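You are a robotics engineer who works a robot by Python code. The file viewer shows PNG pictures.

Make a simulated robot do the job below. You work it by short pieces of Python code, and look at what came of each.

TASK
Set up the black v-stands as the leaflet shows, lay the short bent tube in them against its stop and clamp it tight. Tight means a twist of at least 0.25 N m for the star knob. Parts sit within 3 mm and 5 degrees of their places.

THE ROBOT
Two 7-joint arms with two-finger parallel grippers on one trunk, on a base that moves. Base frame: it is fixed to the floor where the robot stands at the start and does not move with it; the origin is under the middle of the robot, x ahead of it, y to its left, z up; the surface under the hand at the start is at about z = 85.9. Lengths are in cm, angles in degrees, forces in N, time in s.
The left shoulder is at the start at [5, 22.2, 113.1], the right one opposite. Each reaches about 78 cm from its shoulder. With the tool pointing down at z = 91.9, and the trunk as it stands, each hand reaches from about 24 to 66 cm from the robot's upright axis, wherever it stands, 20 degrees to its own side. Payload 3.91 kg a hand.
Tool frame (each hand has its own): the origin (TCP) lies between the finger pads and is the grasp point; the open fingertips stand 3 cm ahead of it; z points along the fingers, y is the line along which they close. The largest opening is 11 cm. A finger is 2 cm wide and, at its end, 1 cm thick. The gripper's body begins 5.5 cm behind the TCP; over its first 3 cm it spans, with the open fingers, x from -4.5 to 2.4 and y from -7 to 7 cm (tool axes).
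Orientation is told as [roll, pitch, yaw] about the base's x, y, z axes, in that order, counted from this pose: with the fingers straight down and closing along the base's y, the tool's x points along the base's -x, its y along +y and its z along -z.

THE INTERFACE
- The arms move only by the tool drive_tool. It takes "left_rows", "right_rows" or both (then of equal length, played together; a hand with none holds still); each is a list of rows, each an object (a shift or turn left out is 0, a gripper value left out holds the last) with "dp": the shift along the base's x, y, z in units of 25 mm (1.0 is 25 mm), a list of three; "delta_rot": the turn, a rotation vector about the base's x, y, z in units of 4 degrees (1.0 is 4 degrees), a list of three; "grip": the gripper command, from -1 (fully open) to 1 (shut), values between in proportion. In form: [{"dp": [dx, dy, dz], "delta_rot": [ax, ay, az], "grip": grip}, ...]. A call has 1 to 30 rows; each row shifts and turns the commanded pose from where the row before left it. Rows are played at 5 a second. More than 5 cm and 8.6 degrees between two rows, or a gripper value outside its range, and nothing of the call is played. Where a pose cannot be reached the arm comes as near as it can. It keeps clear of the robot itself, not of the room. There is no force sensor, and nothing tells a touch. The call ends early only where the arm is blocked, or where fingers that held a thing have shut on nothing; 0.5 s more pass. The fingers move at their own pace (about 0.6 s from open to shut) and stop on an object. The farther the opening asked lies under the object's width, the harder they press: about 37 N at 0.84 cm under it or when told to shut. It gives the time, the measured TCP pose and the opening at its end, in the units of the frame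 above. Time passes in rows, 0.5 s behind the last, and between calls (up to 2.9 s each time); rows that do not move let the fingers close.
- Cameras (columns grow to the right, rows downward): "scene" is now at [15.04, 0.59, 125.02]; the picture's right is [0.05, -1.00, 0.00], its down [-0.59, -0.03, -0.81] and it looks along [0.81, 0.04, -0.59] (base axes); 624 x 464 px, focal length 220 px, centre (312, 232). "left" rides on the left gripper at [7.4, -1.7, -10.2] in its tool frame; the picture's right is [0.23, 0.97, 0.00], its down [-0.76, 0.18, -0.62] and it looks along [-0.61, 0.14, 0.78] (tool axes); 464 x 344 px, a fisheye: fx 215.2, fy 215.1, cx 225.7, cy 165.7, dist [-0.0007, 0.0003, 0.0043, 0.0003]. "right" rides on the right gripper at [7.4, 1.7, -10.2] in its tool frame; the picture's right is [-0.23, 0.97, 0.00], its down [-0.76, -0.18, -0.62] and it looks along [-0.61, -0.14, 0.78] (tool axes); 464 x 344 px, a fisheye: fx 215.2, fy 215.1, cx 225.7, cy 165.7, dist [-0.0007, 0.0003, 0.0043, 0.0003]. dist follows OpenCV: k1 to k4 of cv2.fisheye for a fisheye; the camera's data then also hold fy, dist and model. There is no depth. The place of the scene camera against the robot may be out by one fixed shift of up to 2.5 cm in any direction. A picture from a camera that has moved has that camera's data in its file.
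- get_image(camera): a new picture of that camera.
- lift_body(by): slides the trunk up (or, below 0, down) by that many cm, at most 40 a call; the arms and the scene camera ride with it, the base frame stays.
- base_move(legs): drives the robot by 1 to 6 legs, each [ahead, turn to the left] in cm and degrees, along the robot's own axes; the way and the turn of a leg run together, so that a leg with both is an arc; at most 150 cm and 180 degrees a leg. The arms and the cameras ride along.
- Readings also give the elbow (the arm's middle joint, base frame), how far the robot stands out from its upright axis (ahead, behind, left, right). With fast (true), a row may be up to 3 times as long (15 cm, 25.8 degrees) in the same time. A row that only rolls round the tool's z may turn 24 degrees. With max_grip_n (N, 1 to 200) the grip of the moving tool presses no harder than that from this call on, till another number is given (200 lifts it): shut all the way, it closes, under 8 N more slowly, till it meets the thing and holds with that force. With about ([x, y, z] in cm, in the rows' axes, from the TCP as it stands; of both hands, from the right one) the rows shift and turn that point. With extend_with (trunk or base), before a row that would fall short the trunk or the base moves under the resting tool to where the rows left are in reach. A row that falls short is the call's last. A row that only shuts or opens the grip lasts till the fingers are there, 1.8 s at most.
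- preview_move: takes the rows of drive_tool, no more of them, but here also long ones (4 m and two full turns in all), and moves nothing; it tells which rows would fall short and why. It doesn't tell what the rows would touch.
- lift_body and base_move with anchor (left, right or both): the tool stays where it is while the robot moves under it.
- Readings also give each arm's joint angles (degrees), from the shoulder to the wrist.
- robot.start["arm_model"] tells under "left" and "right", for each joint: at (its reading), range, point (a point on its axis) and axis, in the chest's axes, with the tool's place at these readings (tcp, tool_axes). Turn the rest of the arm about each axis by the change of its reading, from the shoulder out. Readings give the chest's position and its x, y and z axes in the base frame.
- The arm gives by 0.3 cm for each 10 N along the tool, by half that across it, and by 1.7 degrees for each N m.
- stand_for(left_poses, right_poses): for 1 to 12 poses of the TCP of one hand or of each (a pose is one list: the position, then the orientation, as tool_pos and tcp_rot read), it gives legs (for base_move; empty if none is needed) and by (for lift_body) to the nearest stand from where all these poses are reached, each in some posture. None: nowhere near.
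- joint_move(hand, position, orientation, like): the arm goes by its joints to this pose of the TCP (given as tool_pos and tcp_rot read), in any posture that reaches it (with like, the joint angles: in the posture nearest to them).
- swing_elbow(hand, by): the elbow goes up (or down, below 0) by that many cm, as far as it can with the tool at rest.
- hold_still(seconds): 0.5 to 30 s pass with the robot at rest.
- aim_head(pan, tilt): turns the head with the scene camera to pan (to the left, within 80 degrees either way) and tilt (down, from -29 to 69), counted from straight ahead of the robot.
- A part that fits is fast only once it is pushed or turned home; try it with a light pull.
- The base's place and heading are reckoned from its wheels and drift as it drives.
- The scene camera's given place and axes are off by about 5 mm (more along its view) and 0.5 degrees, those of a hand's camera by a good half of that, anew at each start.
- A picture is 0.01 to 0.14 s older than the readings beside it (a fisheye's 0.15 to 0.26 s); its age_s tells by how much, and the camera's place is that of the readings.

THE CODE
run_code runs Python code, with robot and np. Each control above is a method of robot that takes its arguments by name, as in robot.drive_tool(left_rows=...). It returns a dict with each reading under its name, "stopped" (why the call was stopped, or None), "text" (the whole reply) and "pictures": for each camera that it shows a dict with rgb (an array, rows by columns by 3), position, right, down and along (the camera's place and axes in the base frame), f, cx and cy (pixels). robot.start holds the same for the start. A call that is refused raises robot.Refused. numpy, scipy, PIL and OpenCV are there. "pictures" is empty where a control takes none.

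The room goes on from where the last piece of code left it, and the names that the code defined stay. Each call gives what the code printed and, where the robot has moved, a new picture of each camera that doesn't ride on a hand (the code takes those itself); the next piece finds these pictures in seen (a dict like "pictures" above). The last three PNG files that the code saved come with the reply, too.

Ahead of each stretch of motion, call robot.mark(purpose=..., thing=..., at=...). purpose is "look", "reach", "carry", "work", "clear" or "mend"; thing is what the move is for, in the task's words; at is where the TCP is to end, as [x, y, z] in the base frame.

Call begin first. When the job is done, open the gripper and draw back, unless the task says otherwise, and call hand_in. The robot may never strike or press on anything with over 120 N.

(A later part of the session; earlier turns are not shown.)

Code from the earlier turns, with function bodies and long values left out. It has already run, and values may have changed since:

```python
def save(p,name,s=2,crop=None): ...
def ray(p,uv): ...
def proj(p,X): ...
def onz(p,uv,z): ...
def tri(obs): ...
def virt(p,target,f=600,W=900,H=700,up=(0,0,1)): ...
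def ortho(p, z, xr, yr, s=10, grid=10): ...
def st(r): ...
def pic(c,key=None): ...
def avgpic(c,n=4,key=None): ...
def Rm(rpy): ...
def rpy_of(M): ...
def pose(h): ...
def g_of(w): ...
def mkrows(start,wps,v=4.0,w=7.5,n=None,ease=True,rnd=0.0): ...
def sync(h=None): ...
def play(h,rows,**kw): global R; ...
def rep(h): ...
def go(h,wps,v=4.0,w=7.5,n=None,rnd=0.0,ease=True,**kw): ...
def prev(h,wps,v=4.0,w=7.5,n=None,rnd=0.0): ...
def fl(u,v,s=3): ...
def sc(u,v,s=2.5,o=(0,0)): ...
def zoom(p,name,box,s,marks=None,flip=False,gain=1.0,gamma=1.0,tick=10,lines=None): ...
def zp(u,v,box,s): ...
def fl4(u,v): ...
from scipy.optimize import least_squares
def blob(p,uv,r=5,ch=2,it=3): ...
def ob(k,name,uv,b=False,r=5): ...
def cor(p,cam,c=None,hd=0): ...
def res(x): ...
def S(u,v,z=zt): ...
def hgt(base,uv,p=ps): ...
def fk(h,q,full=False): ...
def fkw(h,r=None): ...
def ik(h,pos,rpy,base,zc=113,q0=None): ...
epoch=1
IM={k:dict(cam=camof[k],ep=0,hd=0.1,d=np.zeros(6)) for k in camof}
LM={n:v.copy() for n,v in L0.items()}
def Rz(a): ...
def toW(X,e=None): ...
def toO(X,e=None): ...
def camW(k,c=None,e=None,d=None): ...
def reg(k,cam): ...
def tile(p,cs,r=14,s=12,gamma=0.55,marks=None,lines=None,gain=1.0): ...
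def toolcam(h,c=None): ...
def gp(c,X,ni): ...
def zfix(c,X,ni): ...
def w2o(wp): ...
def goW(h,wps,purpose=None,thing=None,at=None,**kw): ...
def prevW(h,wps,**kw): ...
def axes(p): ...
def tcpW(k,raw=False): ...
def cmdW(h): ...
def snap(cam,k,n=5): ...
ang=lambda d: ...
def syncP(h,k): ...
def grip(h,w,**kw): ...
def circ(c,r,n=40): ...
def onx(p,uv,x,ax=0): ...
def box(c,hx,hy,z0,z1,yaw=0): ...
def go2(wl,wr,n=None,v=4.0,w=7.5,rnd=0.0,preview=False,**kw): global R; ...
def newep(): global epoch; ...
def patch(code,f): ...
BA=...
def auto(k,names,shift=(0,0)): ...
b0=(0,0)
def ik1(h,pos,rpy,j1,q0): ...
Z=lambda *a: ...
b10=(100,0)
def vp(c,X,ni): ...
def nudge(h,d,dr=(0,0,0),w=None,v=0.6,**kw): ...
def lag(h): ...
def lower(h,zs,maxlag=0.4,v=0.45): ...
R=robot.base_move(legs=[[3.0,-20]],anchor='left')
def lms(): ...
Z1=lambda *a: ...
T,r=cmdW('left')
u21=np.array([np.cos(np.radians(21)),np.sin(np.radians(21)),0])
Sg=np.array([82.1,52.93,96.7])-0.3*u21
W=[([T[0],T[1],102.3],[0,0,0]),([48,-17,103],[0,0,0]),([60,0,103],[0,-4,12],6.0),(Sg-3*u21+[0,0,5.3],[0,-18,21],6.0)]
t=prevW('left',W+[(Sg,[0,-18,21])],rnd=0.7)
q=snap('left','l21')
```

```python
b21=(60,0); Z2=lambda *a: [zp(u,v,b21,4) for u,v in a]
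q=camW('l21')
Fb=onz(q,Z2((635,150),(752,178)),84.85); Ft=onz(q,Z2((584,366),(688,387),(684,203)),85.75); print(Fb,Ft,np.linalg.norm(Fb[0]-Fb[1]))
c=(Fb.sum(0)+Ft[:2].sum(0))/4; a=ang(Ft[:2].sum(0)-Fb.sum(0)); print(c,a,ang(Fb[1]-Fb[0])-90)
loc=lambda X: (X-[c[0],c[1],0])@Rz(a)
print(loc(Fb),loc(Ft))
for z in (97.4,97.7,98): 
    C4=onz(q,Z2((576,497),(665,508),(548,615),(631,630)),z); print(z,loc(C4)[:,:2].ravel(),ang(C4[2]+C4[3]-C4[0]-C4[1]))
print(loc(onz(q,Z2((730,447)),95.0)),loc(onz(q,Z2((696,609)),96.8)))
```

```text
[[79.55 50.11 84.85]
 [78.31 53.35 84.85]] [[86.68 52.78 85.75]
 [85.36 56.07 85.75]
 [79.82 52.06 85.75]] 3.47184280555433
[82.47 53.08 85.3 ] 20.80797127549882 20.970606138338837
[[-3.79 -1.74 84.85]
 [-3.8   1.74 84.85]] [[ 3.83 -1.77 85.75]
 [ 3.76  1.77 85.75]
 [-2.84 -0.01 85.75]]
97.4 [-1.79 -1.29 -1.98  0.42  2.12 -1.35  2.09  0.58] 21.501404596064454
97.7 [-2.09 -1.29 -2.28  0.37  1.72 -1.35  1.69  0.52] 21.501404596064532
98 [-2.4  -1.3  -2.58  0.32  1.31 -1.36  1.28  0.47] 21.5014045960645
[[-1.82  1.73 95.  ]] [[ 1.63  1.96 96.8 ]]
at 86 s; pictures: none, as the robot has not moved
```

```python
Sg=np.array([c[0],c[1],96.6])+Rz(a)@[-0.25,0.25,0]; cS,aS=c.copy(),a
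Tc,rc=cmdW('left'); off=Tc-tcpW('l21')[0]
goW('left',[(Sg+0.6*off,[0,-18,20.9],5.0)],v=2.5)
grip('left',0); zpick=pose('left')[0][2]
q=snap('left','l22')
zoom(q,'a.png',(60,0,420,230),4,None,gamma=0.6);
```

```text
t 87.6 left [81.82, 52.1, 96.83] [0.1, -18.1, 20.9] open 5.01 err [-0.05 -0.27  0.16] q [89.7, 90.4, -83.7, 37.1, -97.2, 75.7, -172.8] trunk [-37.2, 11.0]
t 88.1 left [81.79, 52.15, 96.82] [0.1, -18.2, 20.9] open 3.2 err [-0.08 -0.22  0.15] q [89.6, 90.5, -83.7, 37.2, -97.1, 75.6, -172.7] trunk [-37.2, 11.0]
l22 tcp [82.19 52.89 96.81] [  0.08 -18.18  21.05] cmd [82.3  53.2  96.67] [  0.  -18.   20.9]
at 88 s; pictures: scene, a.png
```

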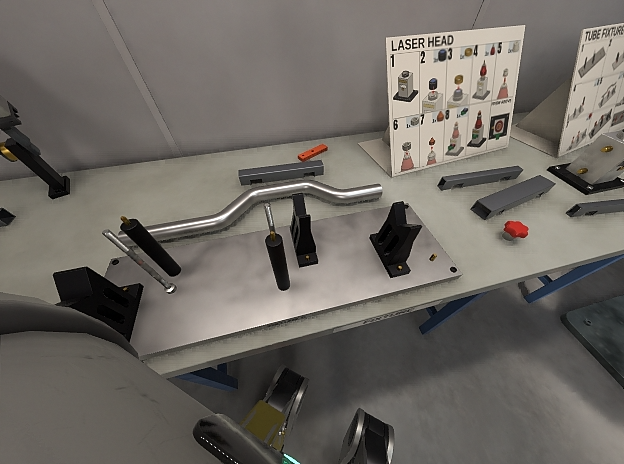

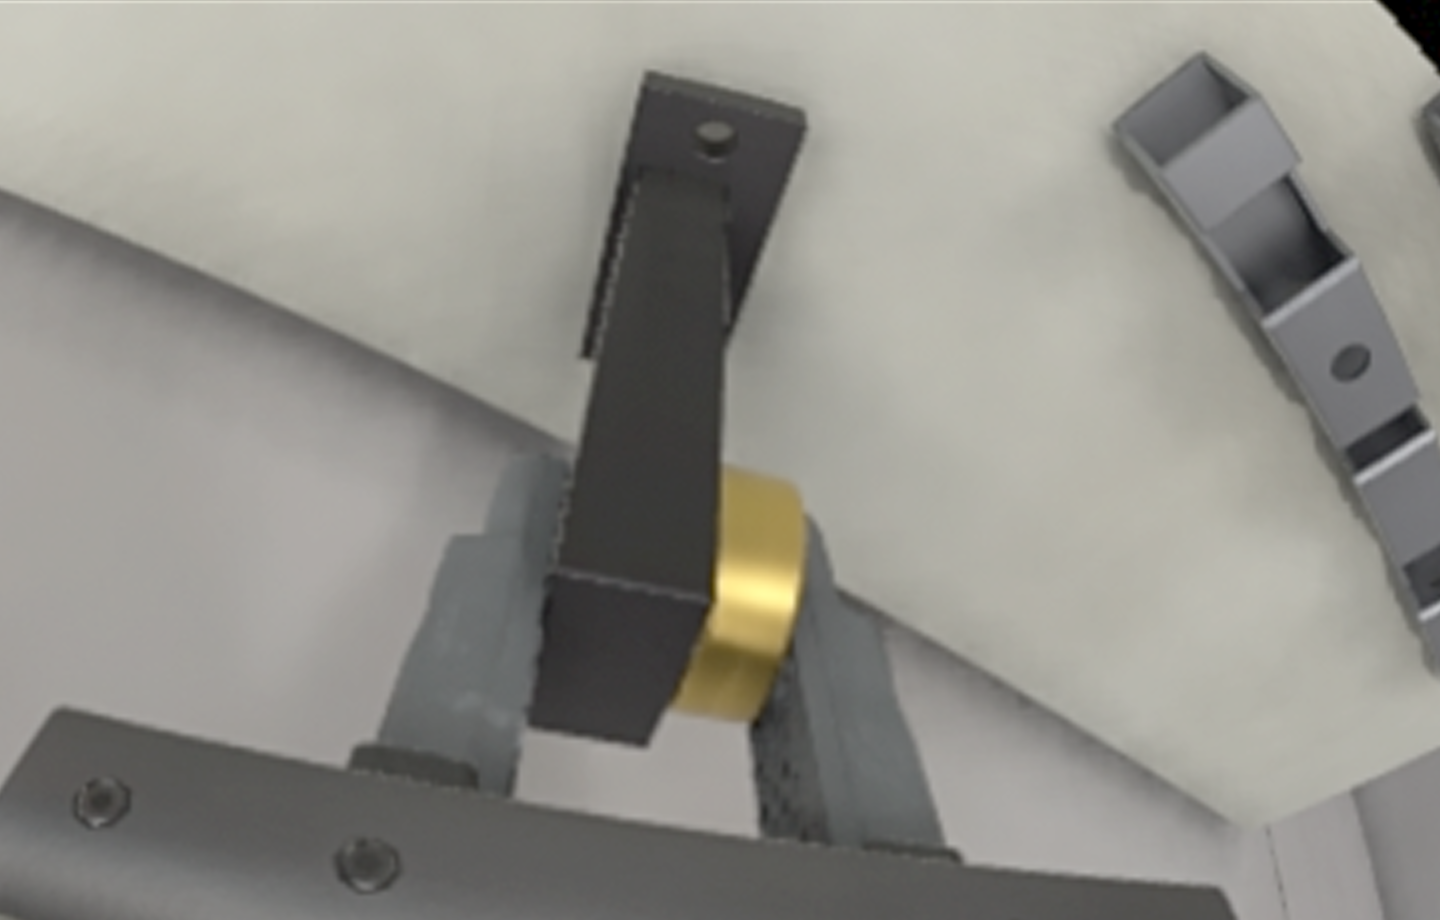

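```python
q=camW('l22'); T,M=tcpW('l22')
Fb=onz(q,Z2((646,70),(805,110)),84.87); Ft=onz(q,Z2((579,358),(714,139)),85.77)
A=Rz(rpy_of(M)[2]); print((Fb-T)@A,(Ft-T)@A)
hT=(Ft[1]-T)@M; MS=M.copy(); FbT=(Fb-T)@M
rS=np.array([0.08,-18.18,0]); Th=np.array([*LM['p4n'][:2],85.77+1.85])-Rm(rS)@hT; print(Th)
W=[([80,51.6,102.8],[0,-18.18,23]),([66,10,103.5],[0,-18.18,12]),([52,-24,103.5],rS),(Th+[0,0,4.3],rS),(Th+[0,0,2.4],rS)]
if prevW('left',W,v=4,rnd=0.7).startswith('every'): goW('left',W,'carry','stop',at=Th,v=4,rnd=0.7)
print(R['left_elbow'])
```

```text
[[ -3.83  -1.95 -11.94]
 [ -3.83   1.6  -11.94]] [[  3.85  -1.99 -11.04]
 [ -2.89  -0.19 -11.04]]
[ 41.84 -25.8   98.66]
26 rows: every row is in reach
t 93.8 left [41.01, -26.5, 101.02] [0.3, -18.2, -0.1] open 3.21 err [-0.18  0.02 -0.04] q [101.5, -1.4, -91.7, 82.1, -93.6, 99.6, -58.4] trunk [-37.2, 11.0]
[49.33, -1.4, 118.69]
at 94 s; pictures: scene
```

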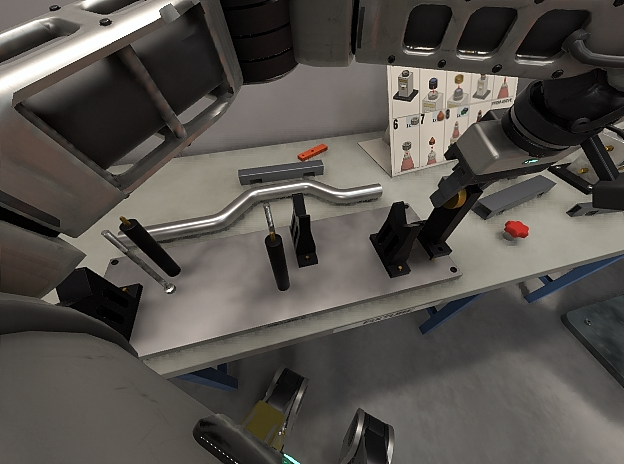

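```python
q=snap('left','l23'); qs=snap('scene','s23')
zoom(q,'a.png',(0,0,420,230),4,lms(),gamma=0.7);
```

```text
l23 tcp [ 41.86 -25.87 100.91] [  0.29 -18.06   0.02] cmd [ 41.84 -25.8  101.06] [  0.08 -18.18   0.  ]
at 94 s; pictures: a.png
```

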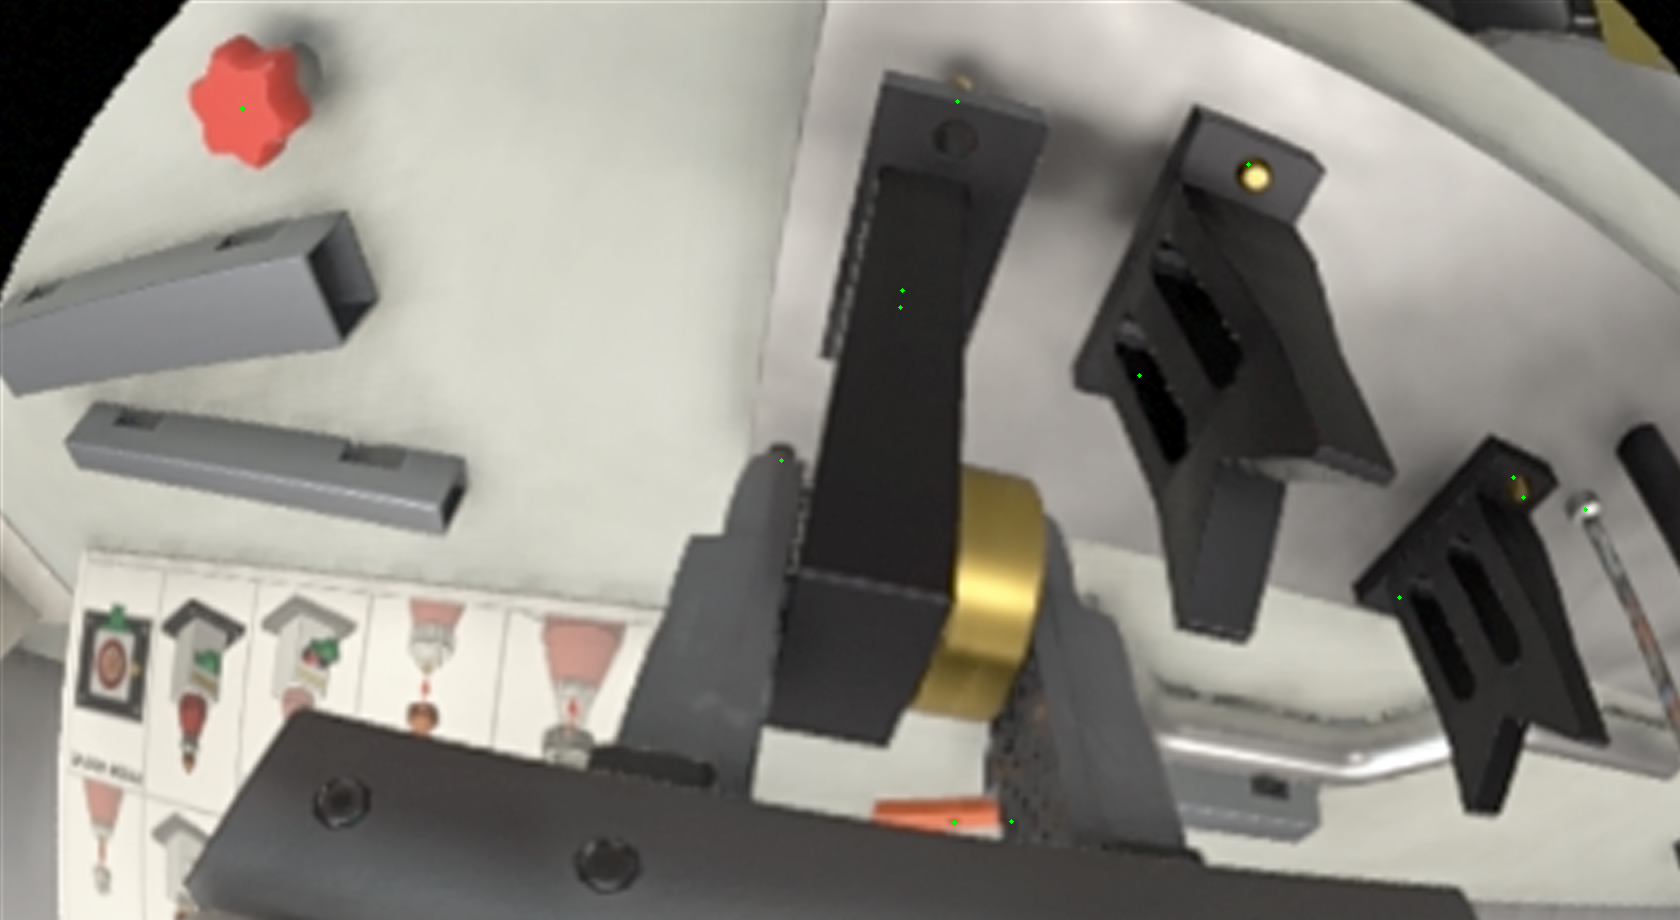

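```python
for n,uv in dict(tp3n=(535,246),tp4n=(199,223),tp4f=(178,455),stud2b=(1065,619),tp2n=(977,608)).items(): ob('l20',n,zp(*uv,b10,4))
for n,uv in dict(tp3n=(1256,178),stud2b=(1583,507),k2=(243,106)).items(): ob('l23',n,zp(*uv,b0,4))
BA(); T,M=tcpW('l23'); H=T+M@hT; q=camW('l23'); print(T,rpy_of(M),H,LM['p4n'],LM['p4f'],LM['k2'])
print(onz(q,Z((828,5),(803,130),(760,380)),86.65),onz(camW('l20'),Z1((100,40),(75,350),(88,660)),86.65))
zoom(q,'a.png',(180,5,340,125),8,None,gamma=0.6,lines=[circ(H,0.47),circ([*LM['p4n'][:2],86.65],0.4),circ(LM['sBR'],0.5),circ(LM['tp3n'],0.28)]+box((LM['p3n']+LM['p3f'])/2,4.65,1.8,86.65,87.58));
```

```text
cost 71.9 575 {'scene': array([ 0.48, -0.19,  0.5 , -0.45, -0.25, -0.02, -0.7 ,  0.2 , -0.79]), 'left': array([ 0.05, -0.03,  0.51,  0.01,  0.31, -0.08]), 'right': array([0.17, 0.05, 0.52, 0.06, 0.2 , 0.08])} EP [0.58 0.73 0.15] d l23 [-0.    0.01  0.06  0.04 -0.04  0.06] zplate 86.69
[ 41.87 -25.84 100.98] [  0.33 -18.1    0.06] [ 38.96 -25.99  89.94] [ 38.95 -25.99  87.17] [ 44.77 -25.99  87.17] [ 40.67 -45.82  87.7 ]
[[ 37.37 -29.47  86.65]
 [ 40.86 -29.47  86.65]
 [ 49.46 -29.51  86.65]] [[ 34.94 -29.47  86.65]
 [ 42.93 -29.51  86.65]
 [ 53.4  -29.49  86.65]]
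at 94 s; pictures: a.png
```

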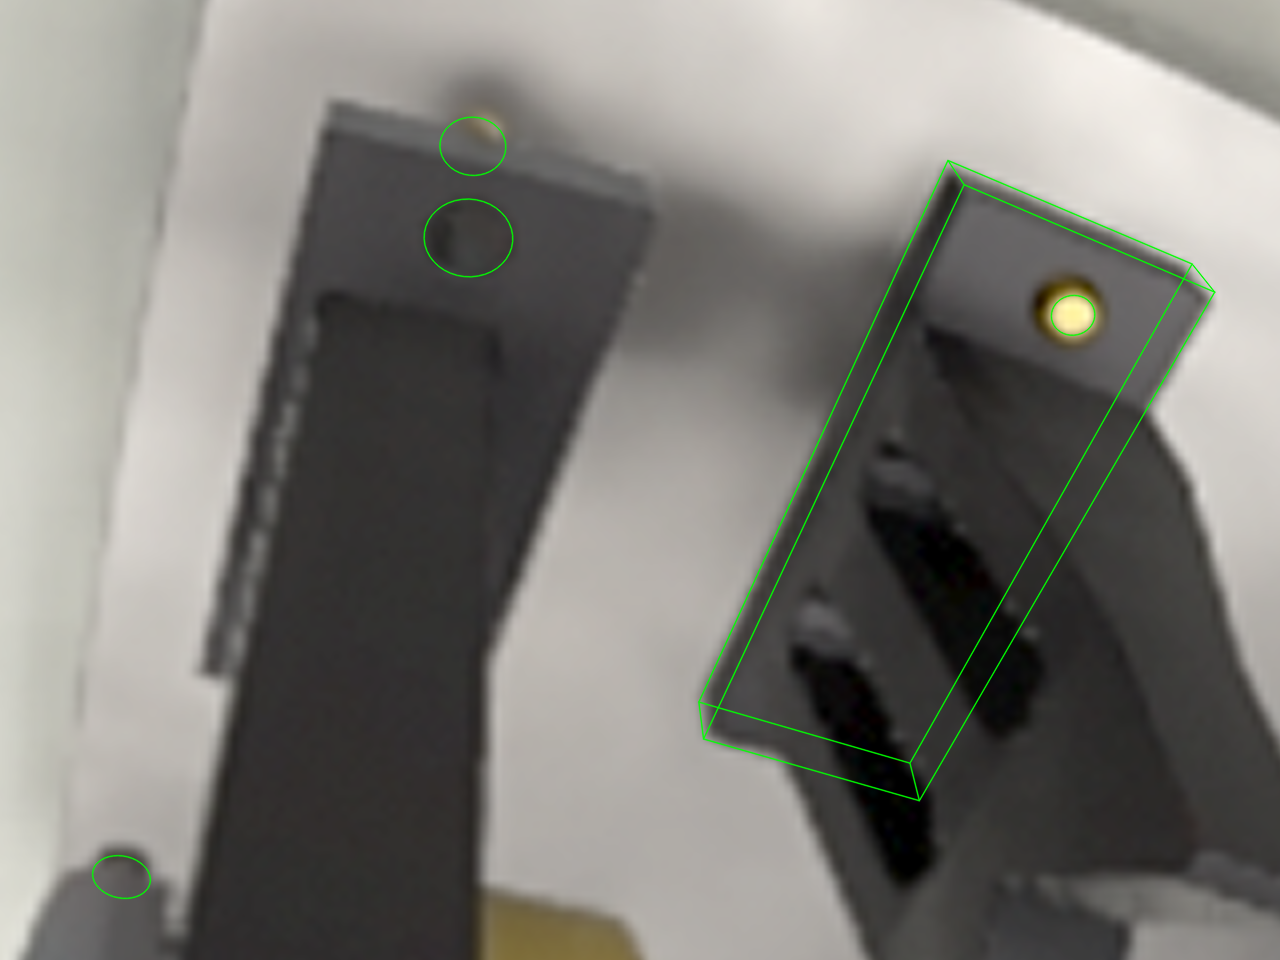

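```python
Tc,rc=cmdW('left')
goW('left',[(Tc+[-0.03,0,-1.4],rc)],v=0.5)
if pose('left')[0][2]<99.98: lower('left',[99.0,98.25])
q=snap('left','l24'); qs=snap('scene','s24')
zoom(q,'a.png',(180,5,340,125),7,None,gamma=0.6);
auto('s24',['sFR','sBL'],(-2,-1)); BA()
zoom(camW('s24'),'b.png',(355,170,485,290),8,None,gamma=0.55,lines=box((LM['p4n']+LM['p4f'])/2,3.85,1.8,86.65,87.58));
```

```text
t 95.4 left [41.22, -26.74, 99.5] [0.3, -18.2, -0.1] open 3.21 err [ 0.06 -0.22 -0.16] q [100.1, -1.4, -92.9, 82.4, -94.7, 98.3, -58.0] trunk [-37.2, 11.0]
t 96.3 left [41.24, -26.53, 98.97] [0.2, -18.2, -0.1] open 3.21 err [ 0.08 -0.01 -0.03] q [99.6, -1.2, -93.3, 83.0, -95.2, 97.7, -57.5] trunk [-37.2, 11.0]
t 97.0 left [41.14, -26.48, 98.6] [0.1, -18.3, 0.0] open 3.21 err [-0.02  0.04  0.35] q [99.2, -1.3, -93.6, 83.0, -95.6, 97.4, -57.2] trunk [-37.2, 11.0]
l24 tcp [ 41.85 -25.74  98.67] [  0.12 -18.21   0.11] cmd [ 41.81 -25.8   98.25] [  0.08 -18.18  -0.  ]
sFR [-2.7 -1. ]; sBL [-2.  -1.1]; 
cost 73.8 579 {'scene': array([ 0.43, -0.14,  0.46, -0.45, -0.24, -0.02, -0.63,  0.14, -0.79]), 'left': array([ 0.05, -0.04,  0.52,  0.01,  0.31, -0.08]), 'right': array([0.17, 0.04, 0.53, 0.06, 0.2 , 0.08])} EP [0.57 0.71 0.16] d s24 [-0.09 -0.05  0.03 -0.19  0.18 -0.12] zplate 86.68
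at 97 s; pictures: scene, a.png, b.png
```

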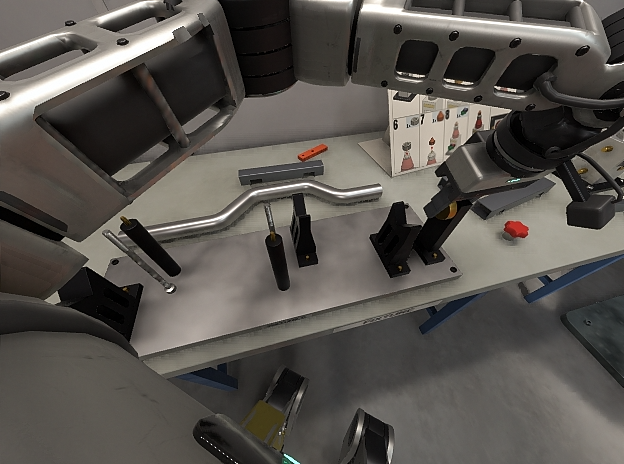

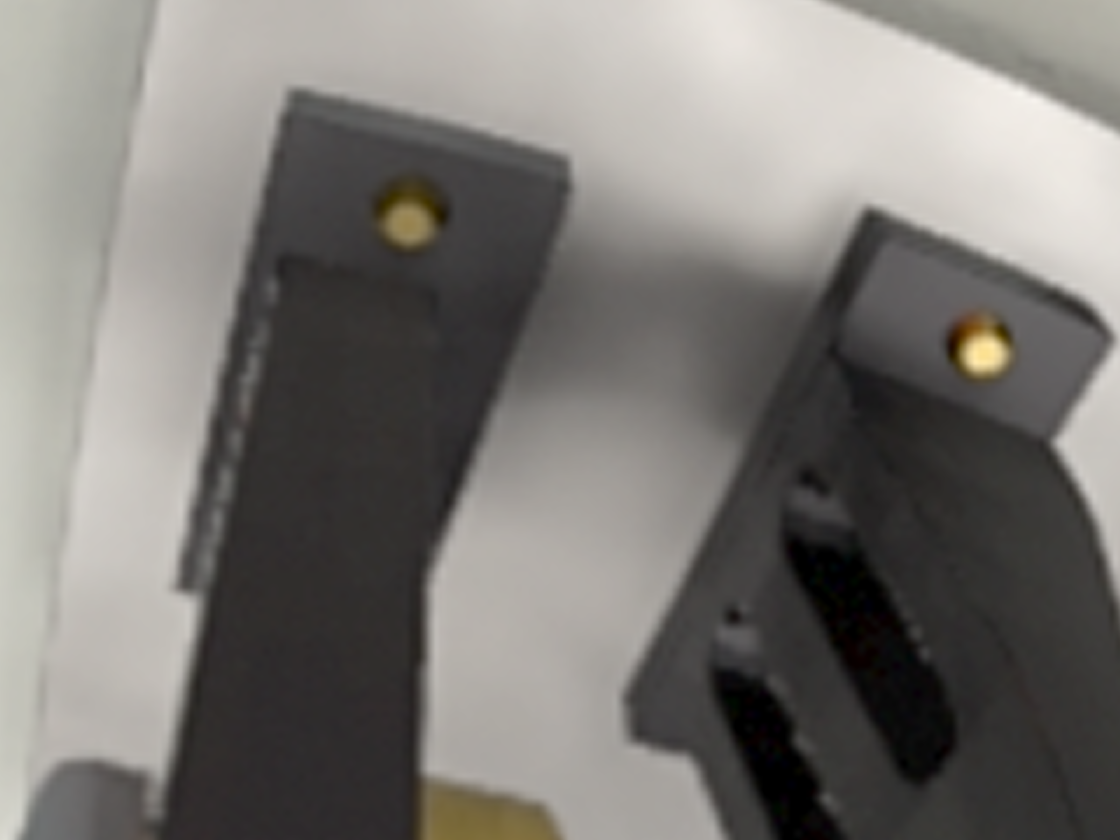

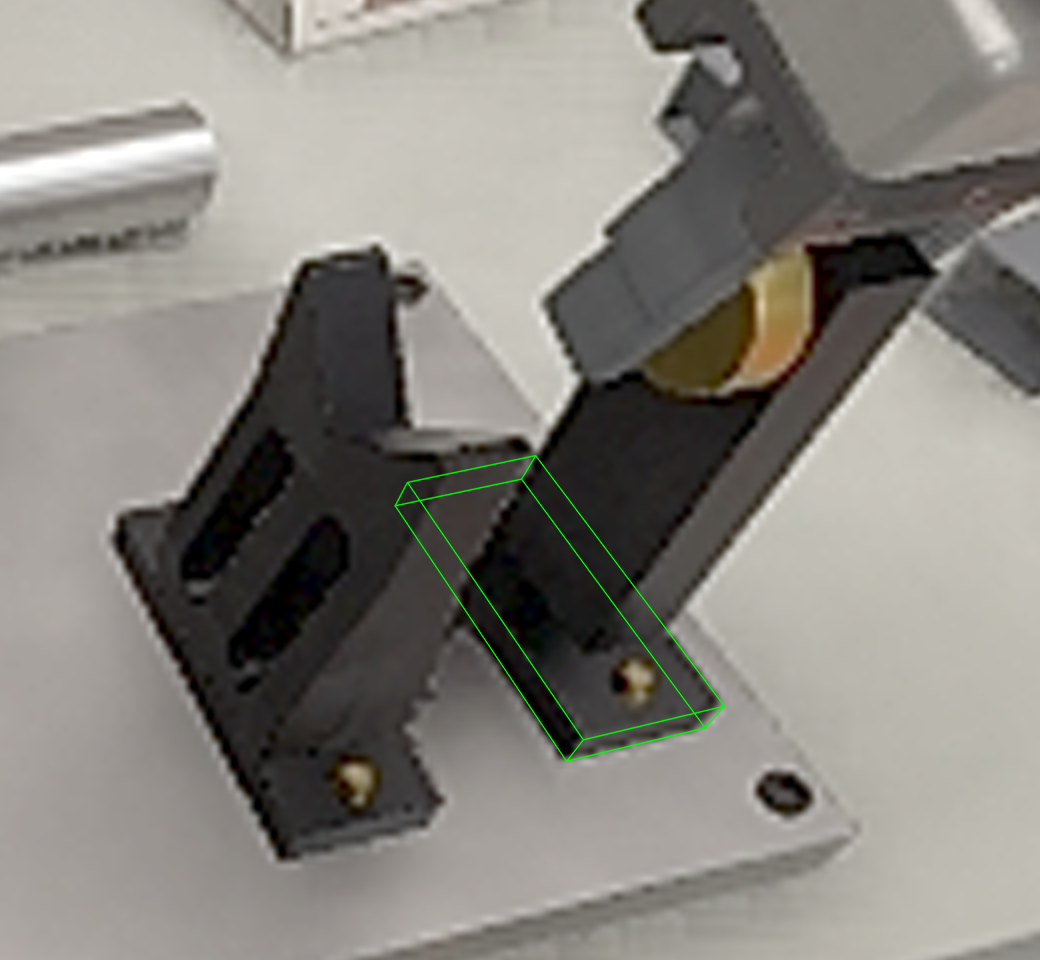

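```python
XA,XB,XC=[(LM['p%dn'%i][0]+LM['p%df'%i][0])/2 for i in (1,2,3)]; print(XA,XB,XC)
def tube_local(sh,rb=4.0):
    # local: x as in the fixture minus XC, y from the short end (0) to the long end (L)
    y1,y2,y3,y4,L=sh[:5]
    V=np.array([[0,0],[0,y1],[XB-XC,y2],[XB-XC,y3],[XA-XC,y4],[XA-XC,L]],float); pts=[V[0]]
    for i in range(1,5):
        a=V[i]-V[i-1]; a/=np.linalg.norm(a); b=V[i+1]-V[i]; b/=np.linalg.norm(b); t=rb*np.tan(np.arccos(a@b)/2)
        for s in np.linspace(0,1,7): pts.append((1-s)**2*(V[i]-t*a)+2*s*(1-s)*V[i]+s*s*(V[i]+t*b))
    pts.append(V[5]); pts=np.array(pts); return np.c_[pts,np.zeros(len(pts))]
def tube_W(ps,sh): return tube_local(sh)@Rz(ps[2]).T+[ps[0],ps[1],ps[3]]
def dense(C,step=0.1):
    s=np.r_[0,np.cumsum(np.linalg.norm(np.diff(C,axis=0),axis=1))]; t=np.linspace(0,s[-1],int(62/step)); return np.stack([np.interp(t,s,C[:,k]) for k in range(3)],1)
def raydist(q,uv,C):
    d=ray(q,uv); out=[]
    for dd in d:
        A=C-q['position']; A=A-np.outer(A@dd,dd); a=A[:-1]; e=A[1:]-a
        t=np.clip(-(a*e).sum(1)/np.maximum((e*e).sum(1),1e-9),0,1); out.append(np.linalg.norm(a+t[:,None]*e,axis=1).min())
    return np.array(out)
def ring(c,ax,r,n=40):
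    ax=np.array(ax,float); ax/=np.linalg.norm(ax); u=np.cross(ax,[0,0,1.]); u/=np.linalg.norm(u); w=np.cross(ax,u); a=np.linspace(0,2*np.pi,n)
    return c+r*np.outer(np.cos(a),u)+r*np.outer(np.sin(a),w)
def sil(q,C,r):
    D=dense(C,0.5); t=np.gradient(D,axis=0); t/=np.linalg.norm(t,axis=1)[:,None]; v=D-q['position']; v-=t*(v*t).sum(1)[:,None]; dist=np.linalg.norm(v,axis=1)[:,None]; v/=dist
    n=np.cross(t,v); s=r/dist; cc=np.sqrt(np.clip(1-s*s,0,1))
    return [D+r*(n*cc-v*s),D+r*(-n*cc-v*s),ring(C[0],C[1]-C[0],r),ring(C[-1],C[-2]-C[-1],r)]
SIL={'l11':Z((290,524),(400,536),(290,612),(400,630),(600,635),(660,700),(530,690),(600,752),(1350,710),(1500,735),(1350,783),(1500,805),(1160,716),(1170,785)),
     'l16':Z((720,12),(850,10),(1000,92),(1100,118),(950,182),(1080,215),(1300,380),(1360,550),(1210,390),(1280,555))}
END=[('l11',Z((247,572)),0),('l12',Z((242,594)),0),('l11',Z((1567,775)),-1),('l16',Z((1345,658)),-1),('l7',Z((795,126)),-1),('l9',Z((1460,180)),-1)]
QQ={k:camW(k) for k in ['l11','l12','l16','l7','l9']}
def f(x):
    C=tube_W([*x[:3],84.85+x[8]],x[3:8]); r=[raydist(QQ[k],SIL[k],C)-x[8] for k in SIL]
    r+=[raydist(QQ[k],uv,ring(C[i],C[1]-C[0],x[8])[:][np.where(ring(C[i],C[1]-C[0],x[8])[:,2]>84.85+x[8])]) for k,uv,i in END]
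    return np.concatenate(r)
s=least_squares(f,[59.5,-26,0,10,17,30,38,57,1.6],loss='soft_l1',f_scale=0.1); print(s.x,s.fun); TP=np.r_[s.x[:3],84.85+s.x[8]]; TS=s.x[3:8]; TR=s.x[8]
C=tube_W(TP,TS)
zoom(QQ['l11'],'a.png',(40,100,420,230),4,lines=sil(QQ['l11'],C,TR)); zoom(QQ['l16'],'b.png',(140,0,400,190),4,lines=sil(QQ['l16'],C,TR))
zoom(camW('r7'),'c.png',(250,40,464,190),6,lines=sil(camW('r7'),C,TR));
```

```text
40.84944629831934 47.87577126152527 41.868883038506866
[ 59.46 -25.27  -0.29  10.56  16.6   30.45  37.16  56.44   1.53] [-0.    0.27  0.15 -0.04  0.07 -0.04  0.07 -0.03 -0.19  0.16  0.06 -0.02 -0.11 -0.35 -0.03 -0.   -0.02  0.02 -0.    0.01 -0.13  0.08  0.12 -0.03  0.01  0.01
  0.03  0.04  0.05  0.07]
at 97 s; pictures: a.png, b.png, c.png
```

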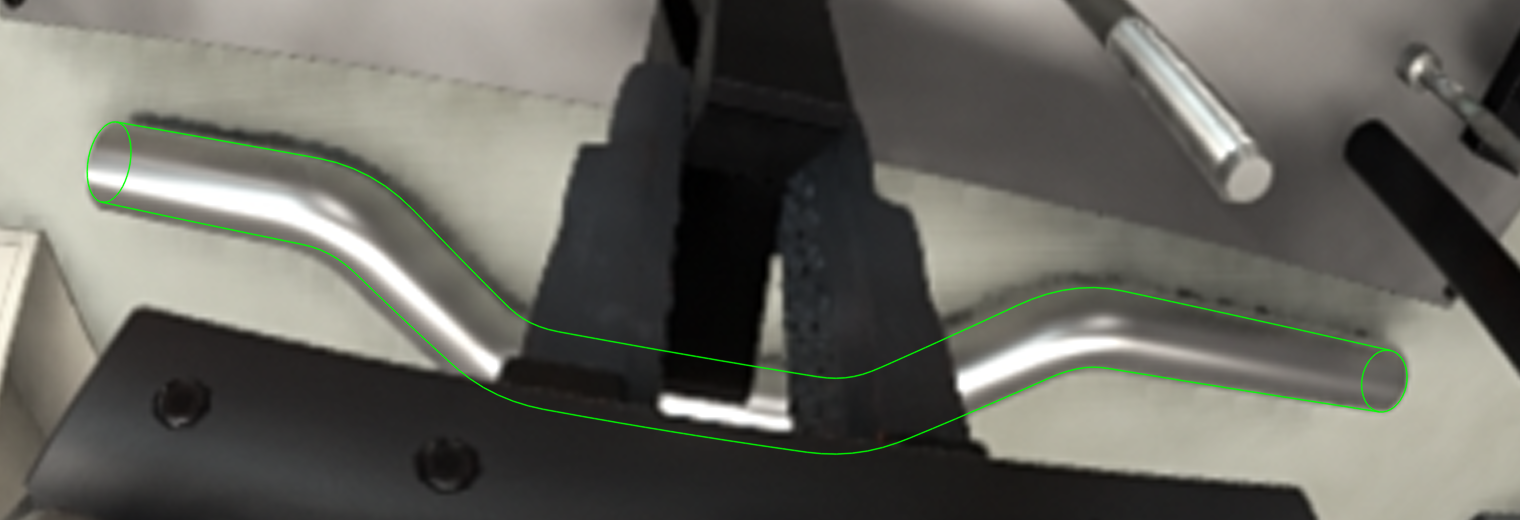

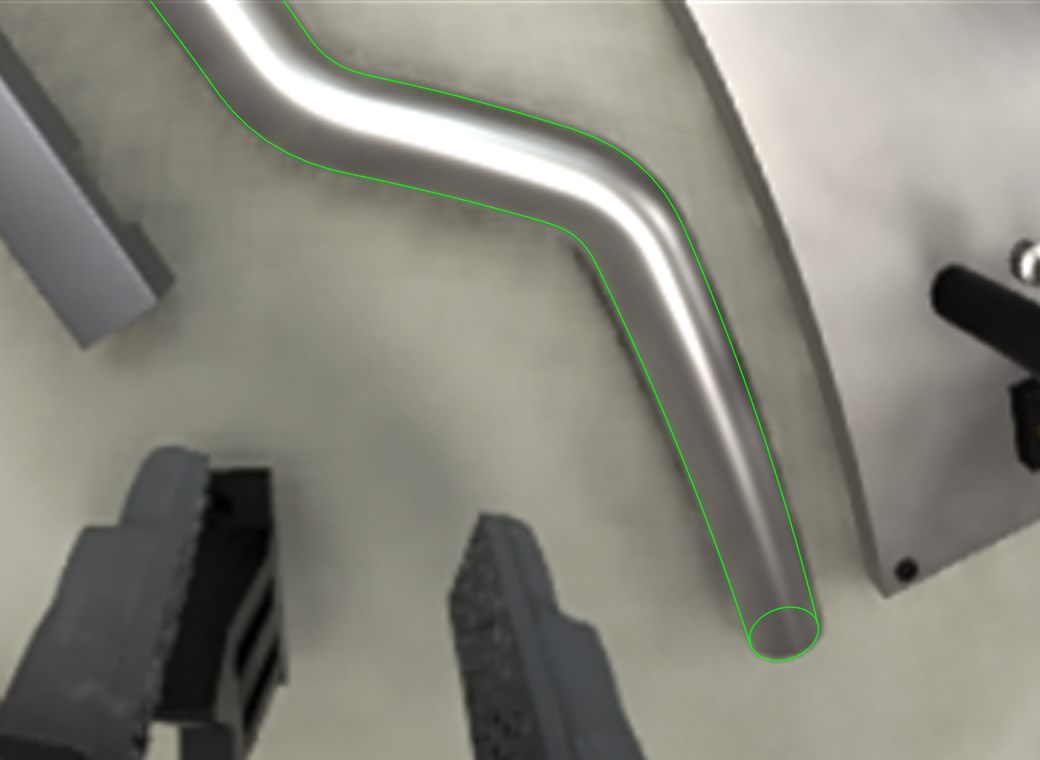

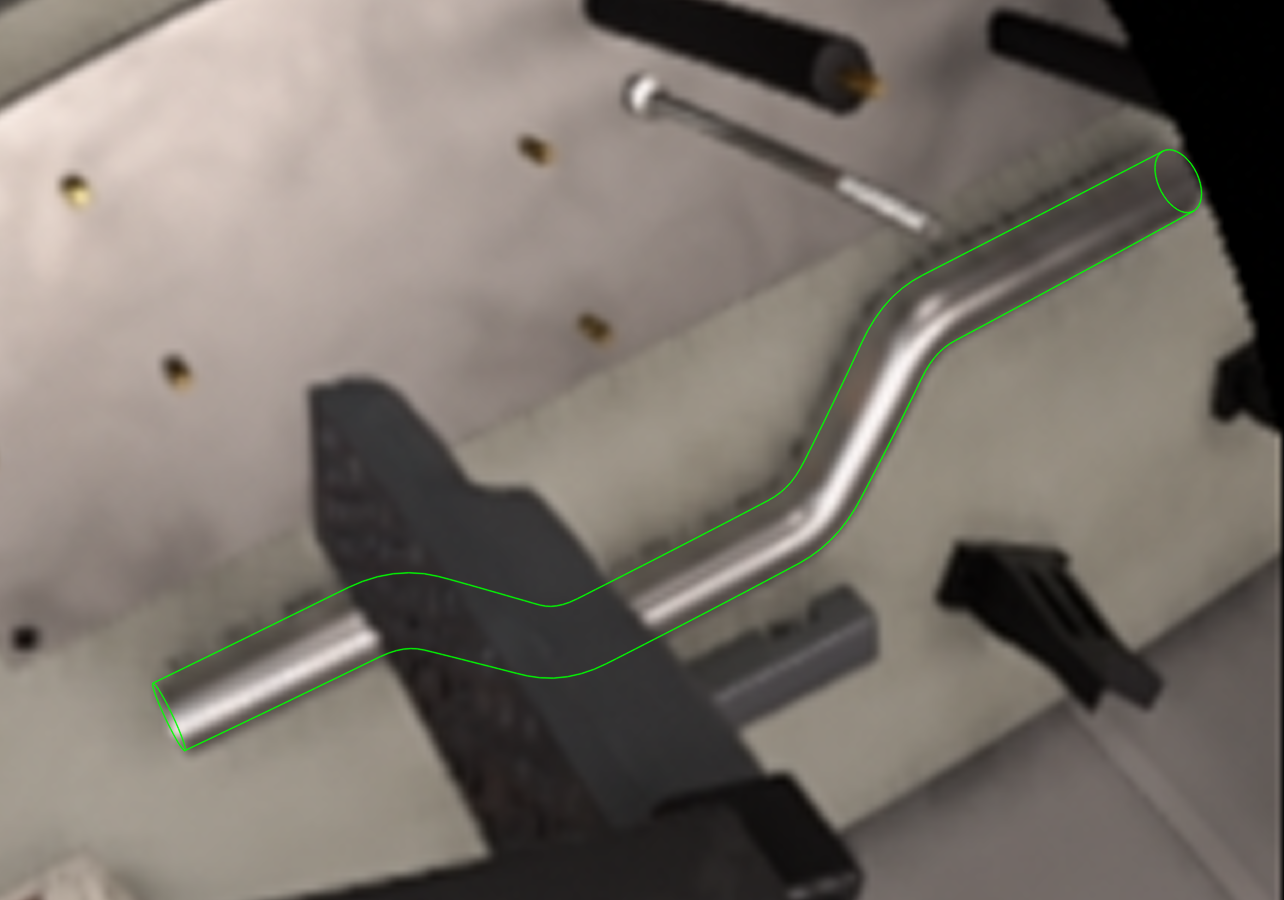

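```python
robot.mark(purpose="clear",thing="stop",at=[41.2,-26.5,105])
grip('left',5.4)
R=robot.lift_body(by=6.5); st(R); sync()
W=[([50,-19,105],[0,-8,30]),([57,0,105],[0,0,90],6.0)]
if prevW('left',W,rnd=0.6).startswith('every'):
    goW('left',W,'reach','short bent tube',at=[63,7.6,88.3],rnd=0.6)
    R=robot.base_move(legs=[[4.0,56.5]],anchor='left'); print(R['text']); newep(); sync()
```

```text
t 98.2 left [41.1, -26.52, 98.16] [0.1, -18.3, 0.0] open 5.41 err [-0.06  0.   -0.09] q [98.9, -1.3, -94.0, 83.1, -95.9, 97.0, -57.1] trunk [-37.2, 11.0]
t 99.6 stopped None
left [41.19, -26.48, 104.63] [0.1, -18.3, 0.0] open 5.41 q [98.6, -1.3, -93.9, 83.1, -96.1, 97.1, -57.1] elb [49.58, -1.45, 123.83]
right [10.19, -35.56, 124.36] [0.3, 0.4, -60.0] open 10.99 q [169.7, 71.9, -125.7, 118.9, -49.4, 115.1, -110.6] elb [-15.17, -38.28, 129.88]
base [10.84, 4.92, -39.8] trunk [-43.7, 4.5] out [48.0, 29.3, 29.3, 56.9] head [25.1, 50.0]
14 rows: every row is in reach
t 102.8 left [56.31, -0.78, 105.03] [0.1, 0.5, 89.7] open 5.97 err [-0.12 -0.04  0.03] q [94.1, 60.3, -86.0, 115.5, -84.9, 95.5, 4.8] trunk [-43.7, 4.5]
time: 111.5
left_tool_pos: [56.44, 0.53, 105.03]
left_tcp_rot: [0.1, 0.4, 91.4]
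left_opening: 5.97
left_joint angles: [95.1, -18.6, -86.9, 62.2, -86.1, 93.3, -25.9]
left_elbow: [41.61, 25.18, 121.76]
right_tool_pos: [48.78, -17.13, 124.49]
right_tcp_rot: [-0.1, 0.2, -2.1]
right_opening: 10.99
right_joint angles: [168.4, 71.4, -124.2, 118.6, -49.3, 115.3, -110.2]
right_elbow: [37.38, -40.05, 129.97]
trunk travel left (down, up): [-43.7, 4.6]
robot x, y, heading: [14.23, 4.6, 18.5]
stands out: [44.9, 29.3, 29.3, 56.8]
chest position: [14.18, 4.65, 119.58]
chest axes: [[0.949, 0.3153, 0.0], [-0.3153, 0.949, 0.0], [0.0, 0.0001, 1.0]]
head pan, tilt: [25.1, 50.0]
at 112 s; pictures: scene
```

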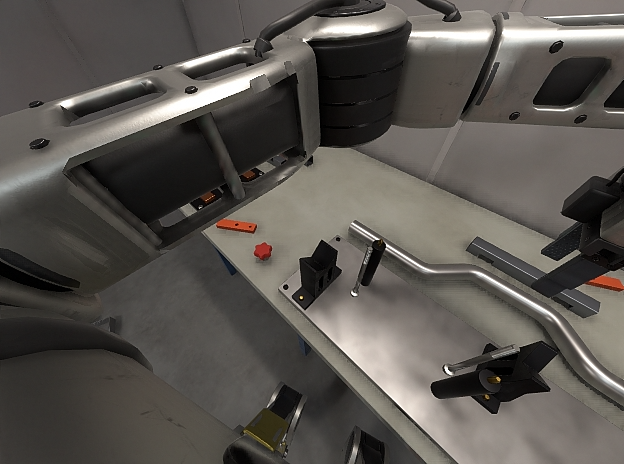

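```python
def reg(k,cam):
    IM[k]=dict(cam=cam,ep=epoch,hd=0,d=np.zeros(6),R={a:b for a,b in R.items() if a!='pictures'})
for k in IM: IM[k]['hd']=0
robot.mark(purpose="look",thing="short bent tube",at=[56.4,0.5,105])
R=robot.aim_head(pan=-25,tilt=60)
q=snap('left','l25'); qs=snap('scene','s25'); qr=snap('right','r25')
zoom(q,'a.png',(0,0,464,230),3.5,lms(),gamma=0.7); zoom(qr,'b.png',(0,0,464,230),3.5,lms(),gamma=0.7); zoom(qs,'c.png',(0,0,624,464),2.5,lms(),gamma=0.7);
```

```text
l25 tcp [ 57.06   1.1  104.99] [ 0.15  0.38 91.6 ] cmd [ 57.01   1.27 105.03] [ 0.1   0.4  91.56]
r25 tcp [ 49.62 -16.27 124.61] [-0.08  0.3  -1.87] cmd [ 49.4  -16.41 124.49] [-0.1   0.2  -1.94]
at 113 s; pictures: scene, a.png, b.png, c.png
```

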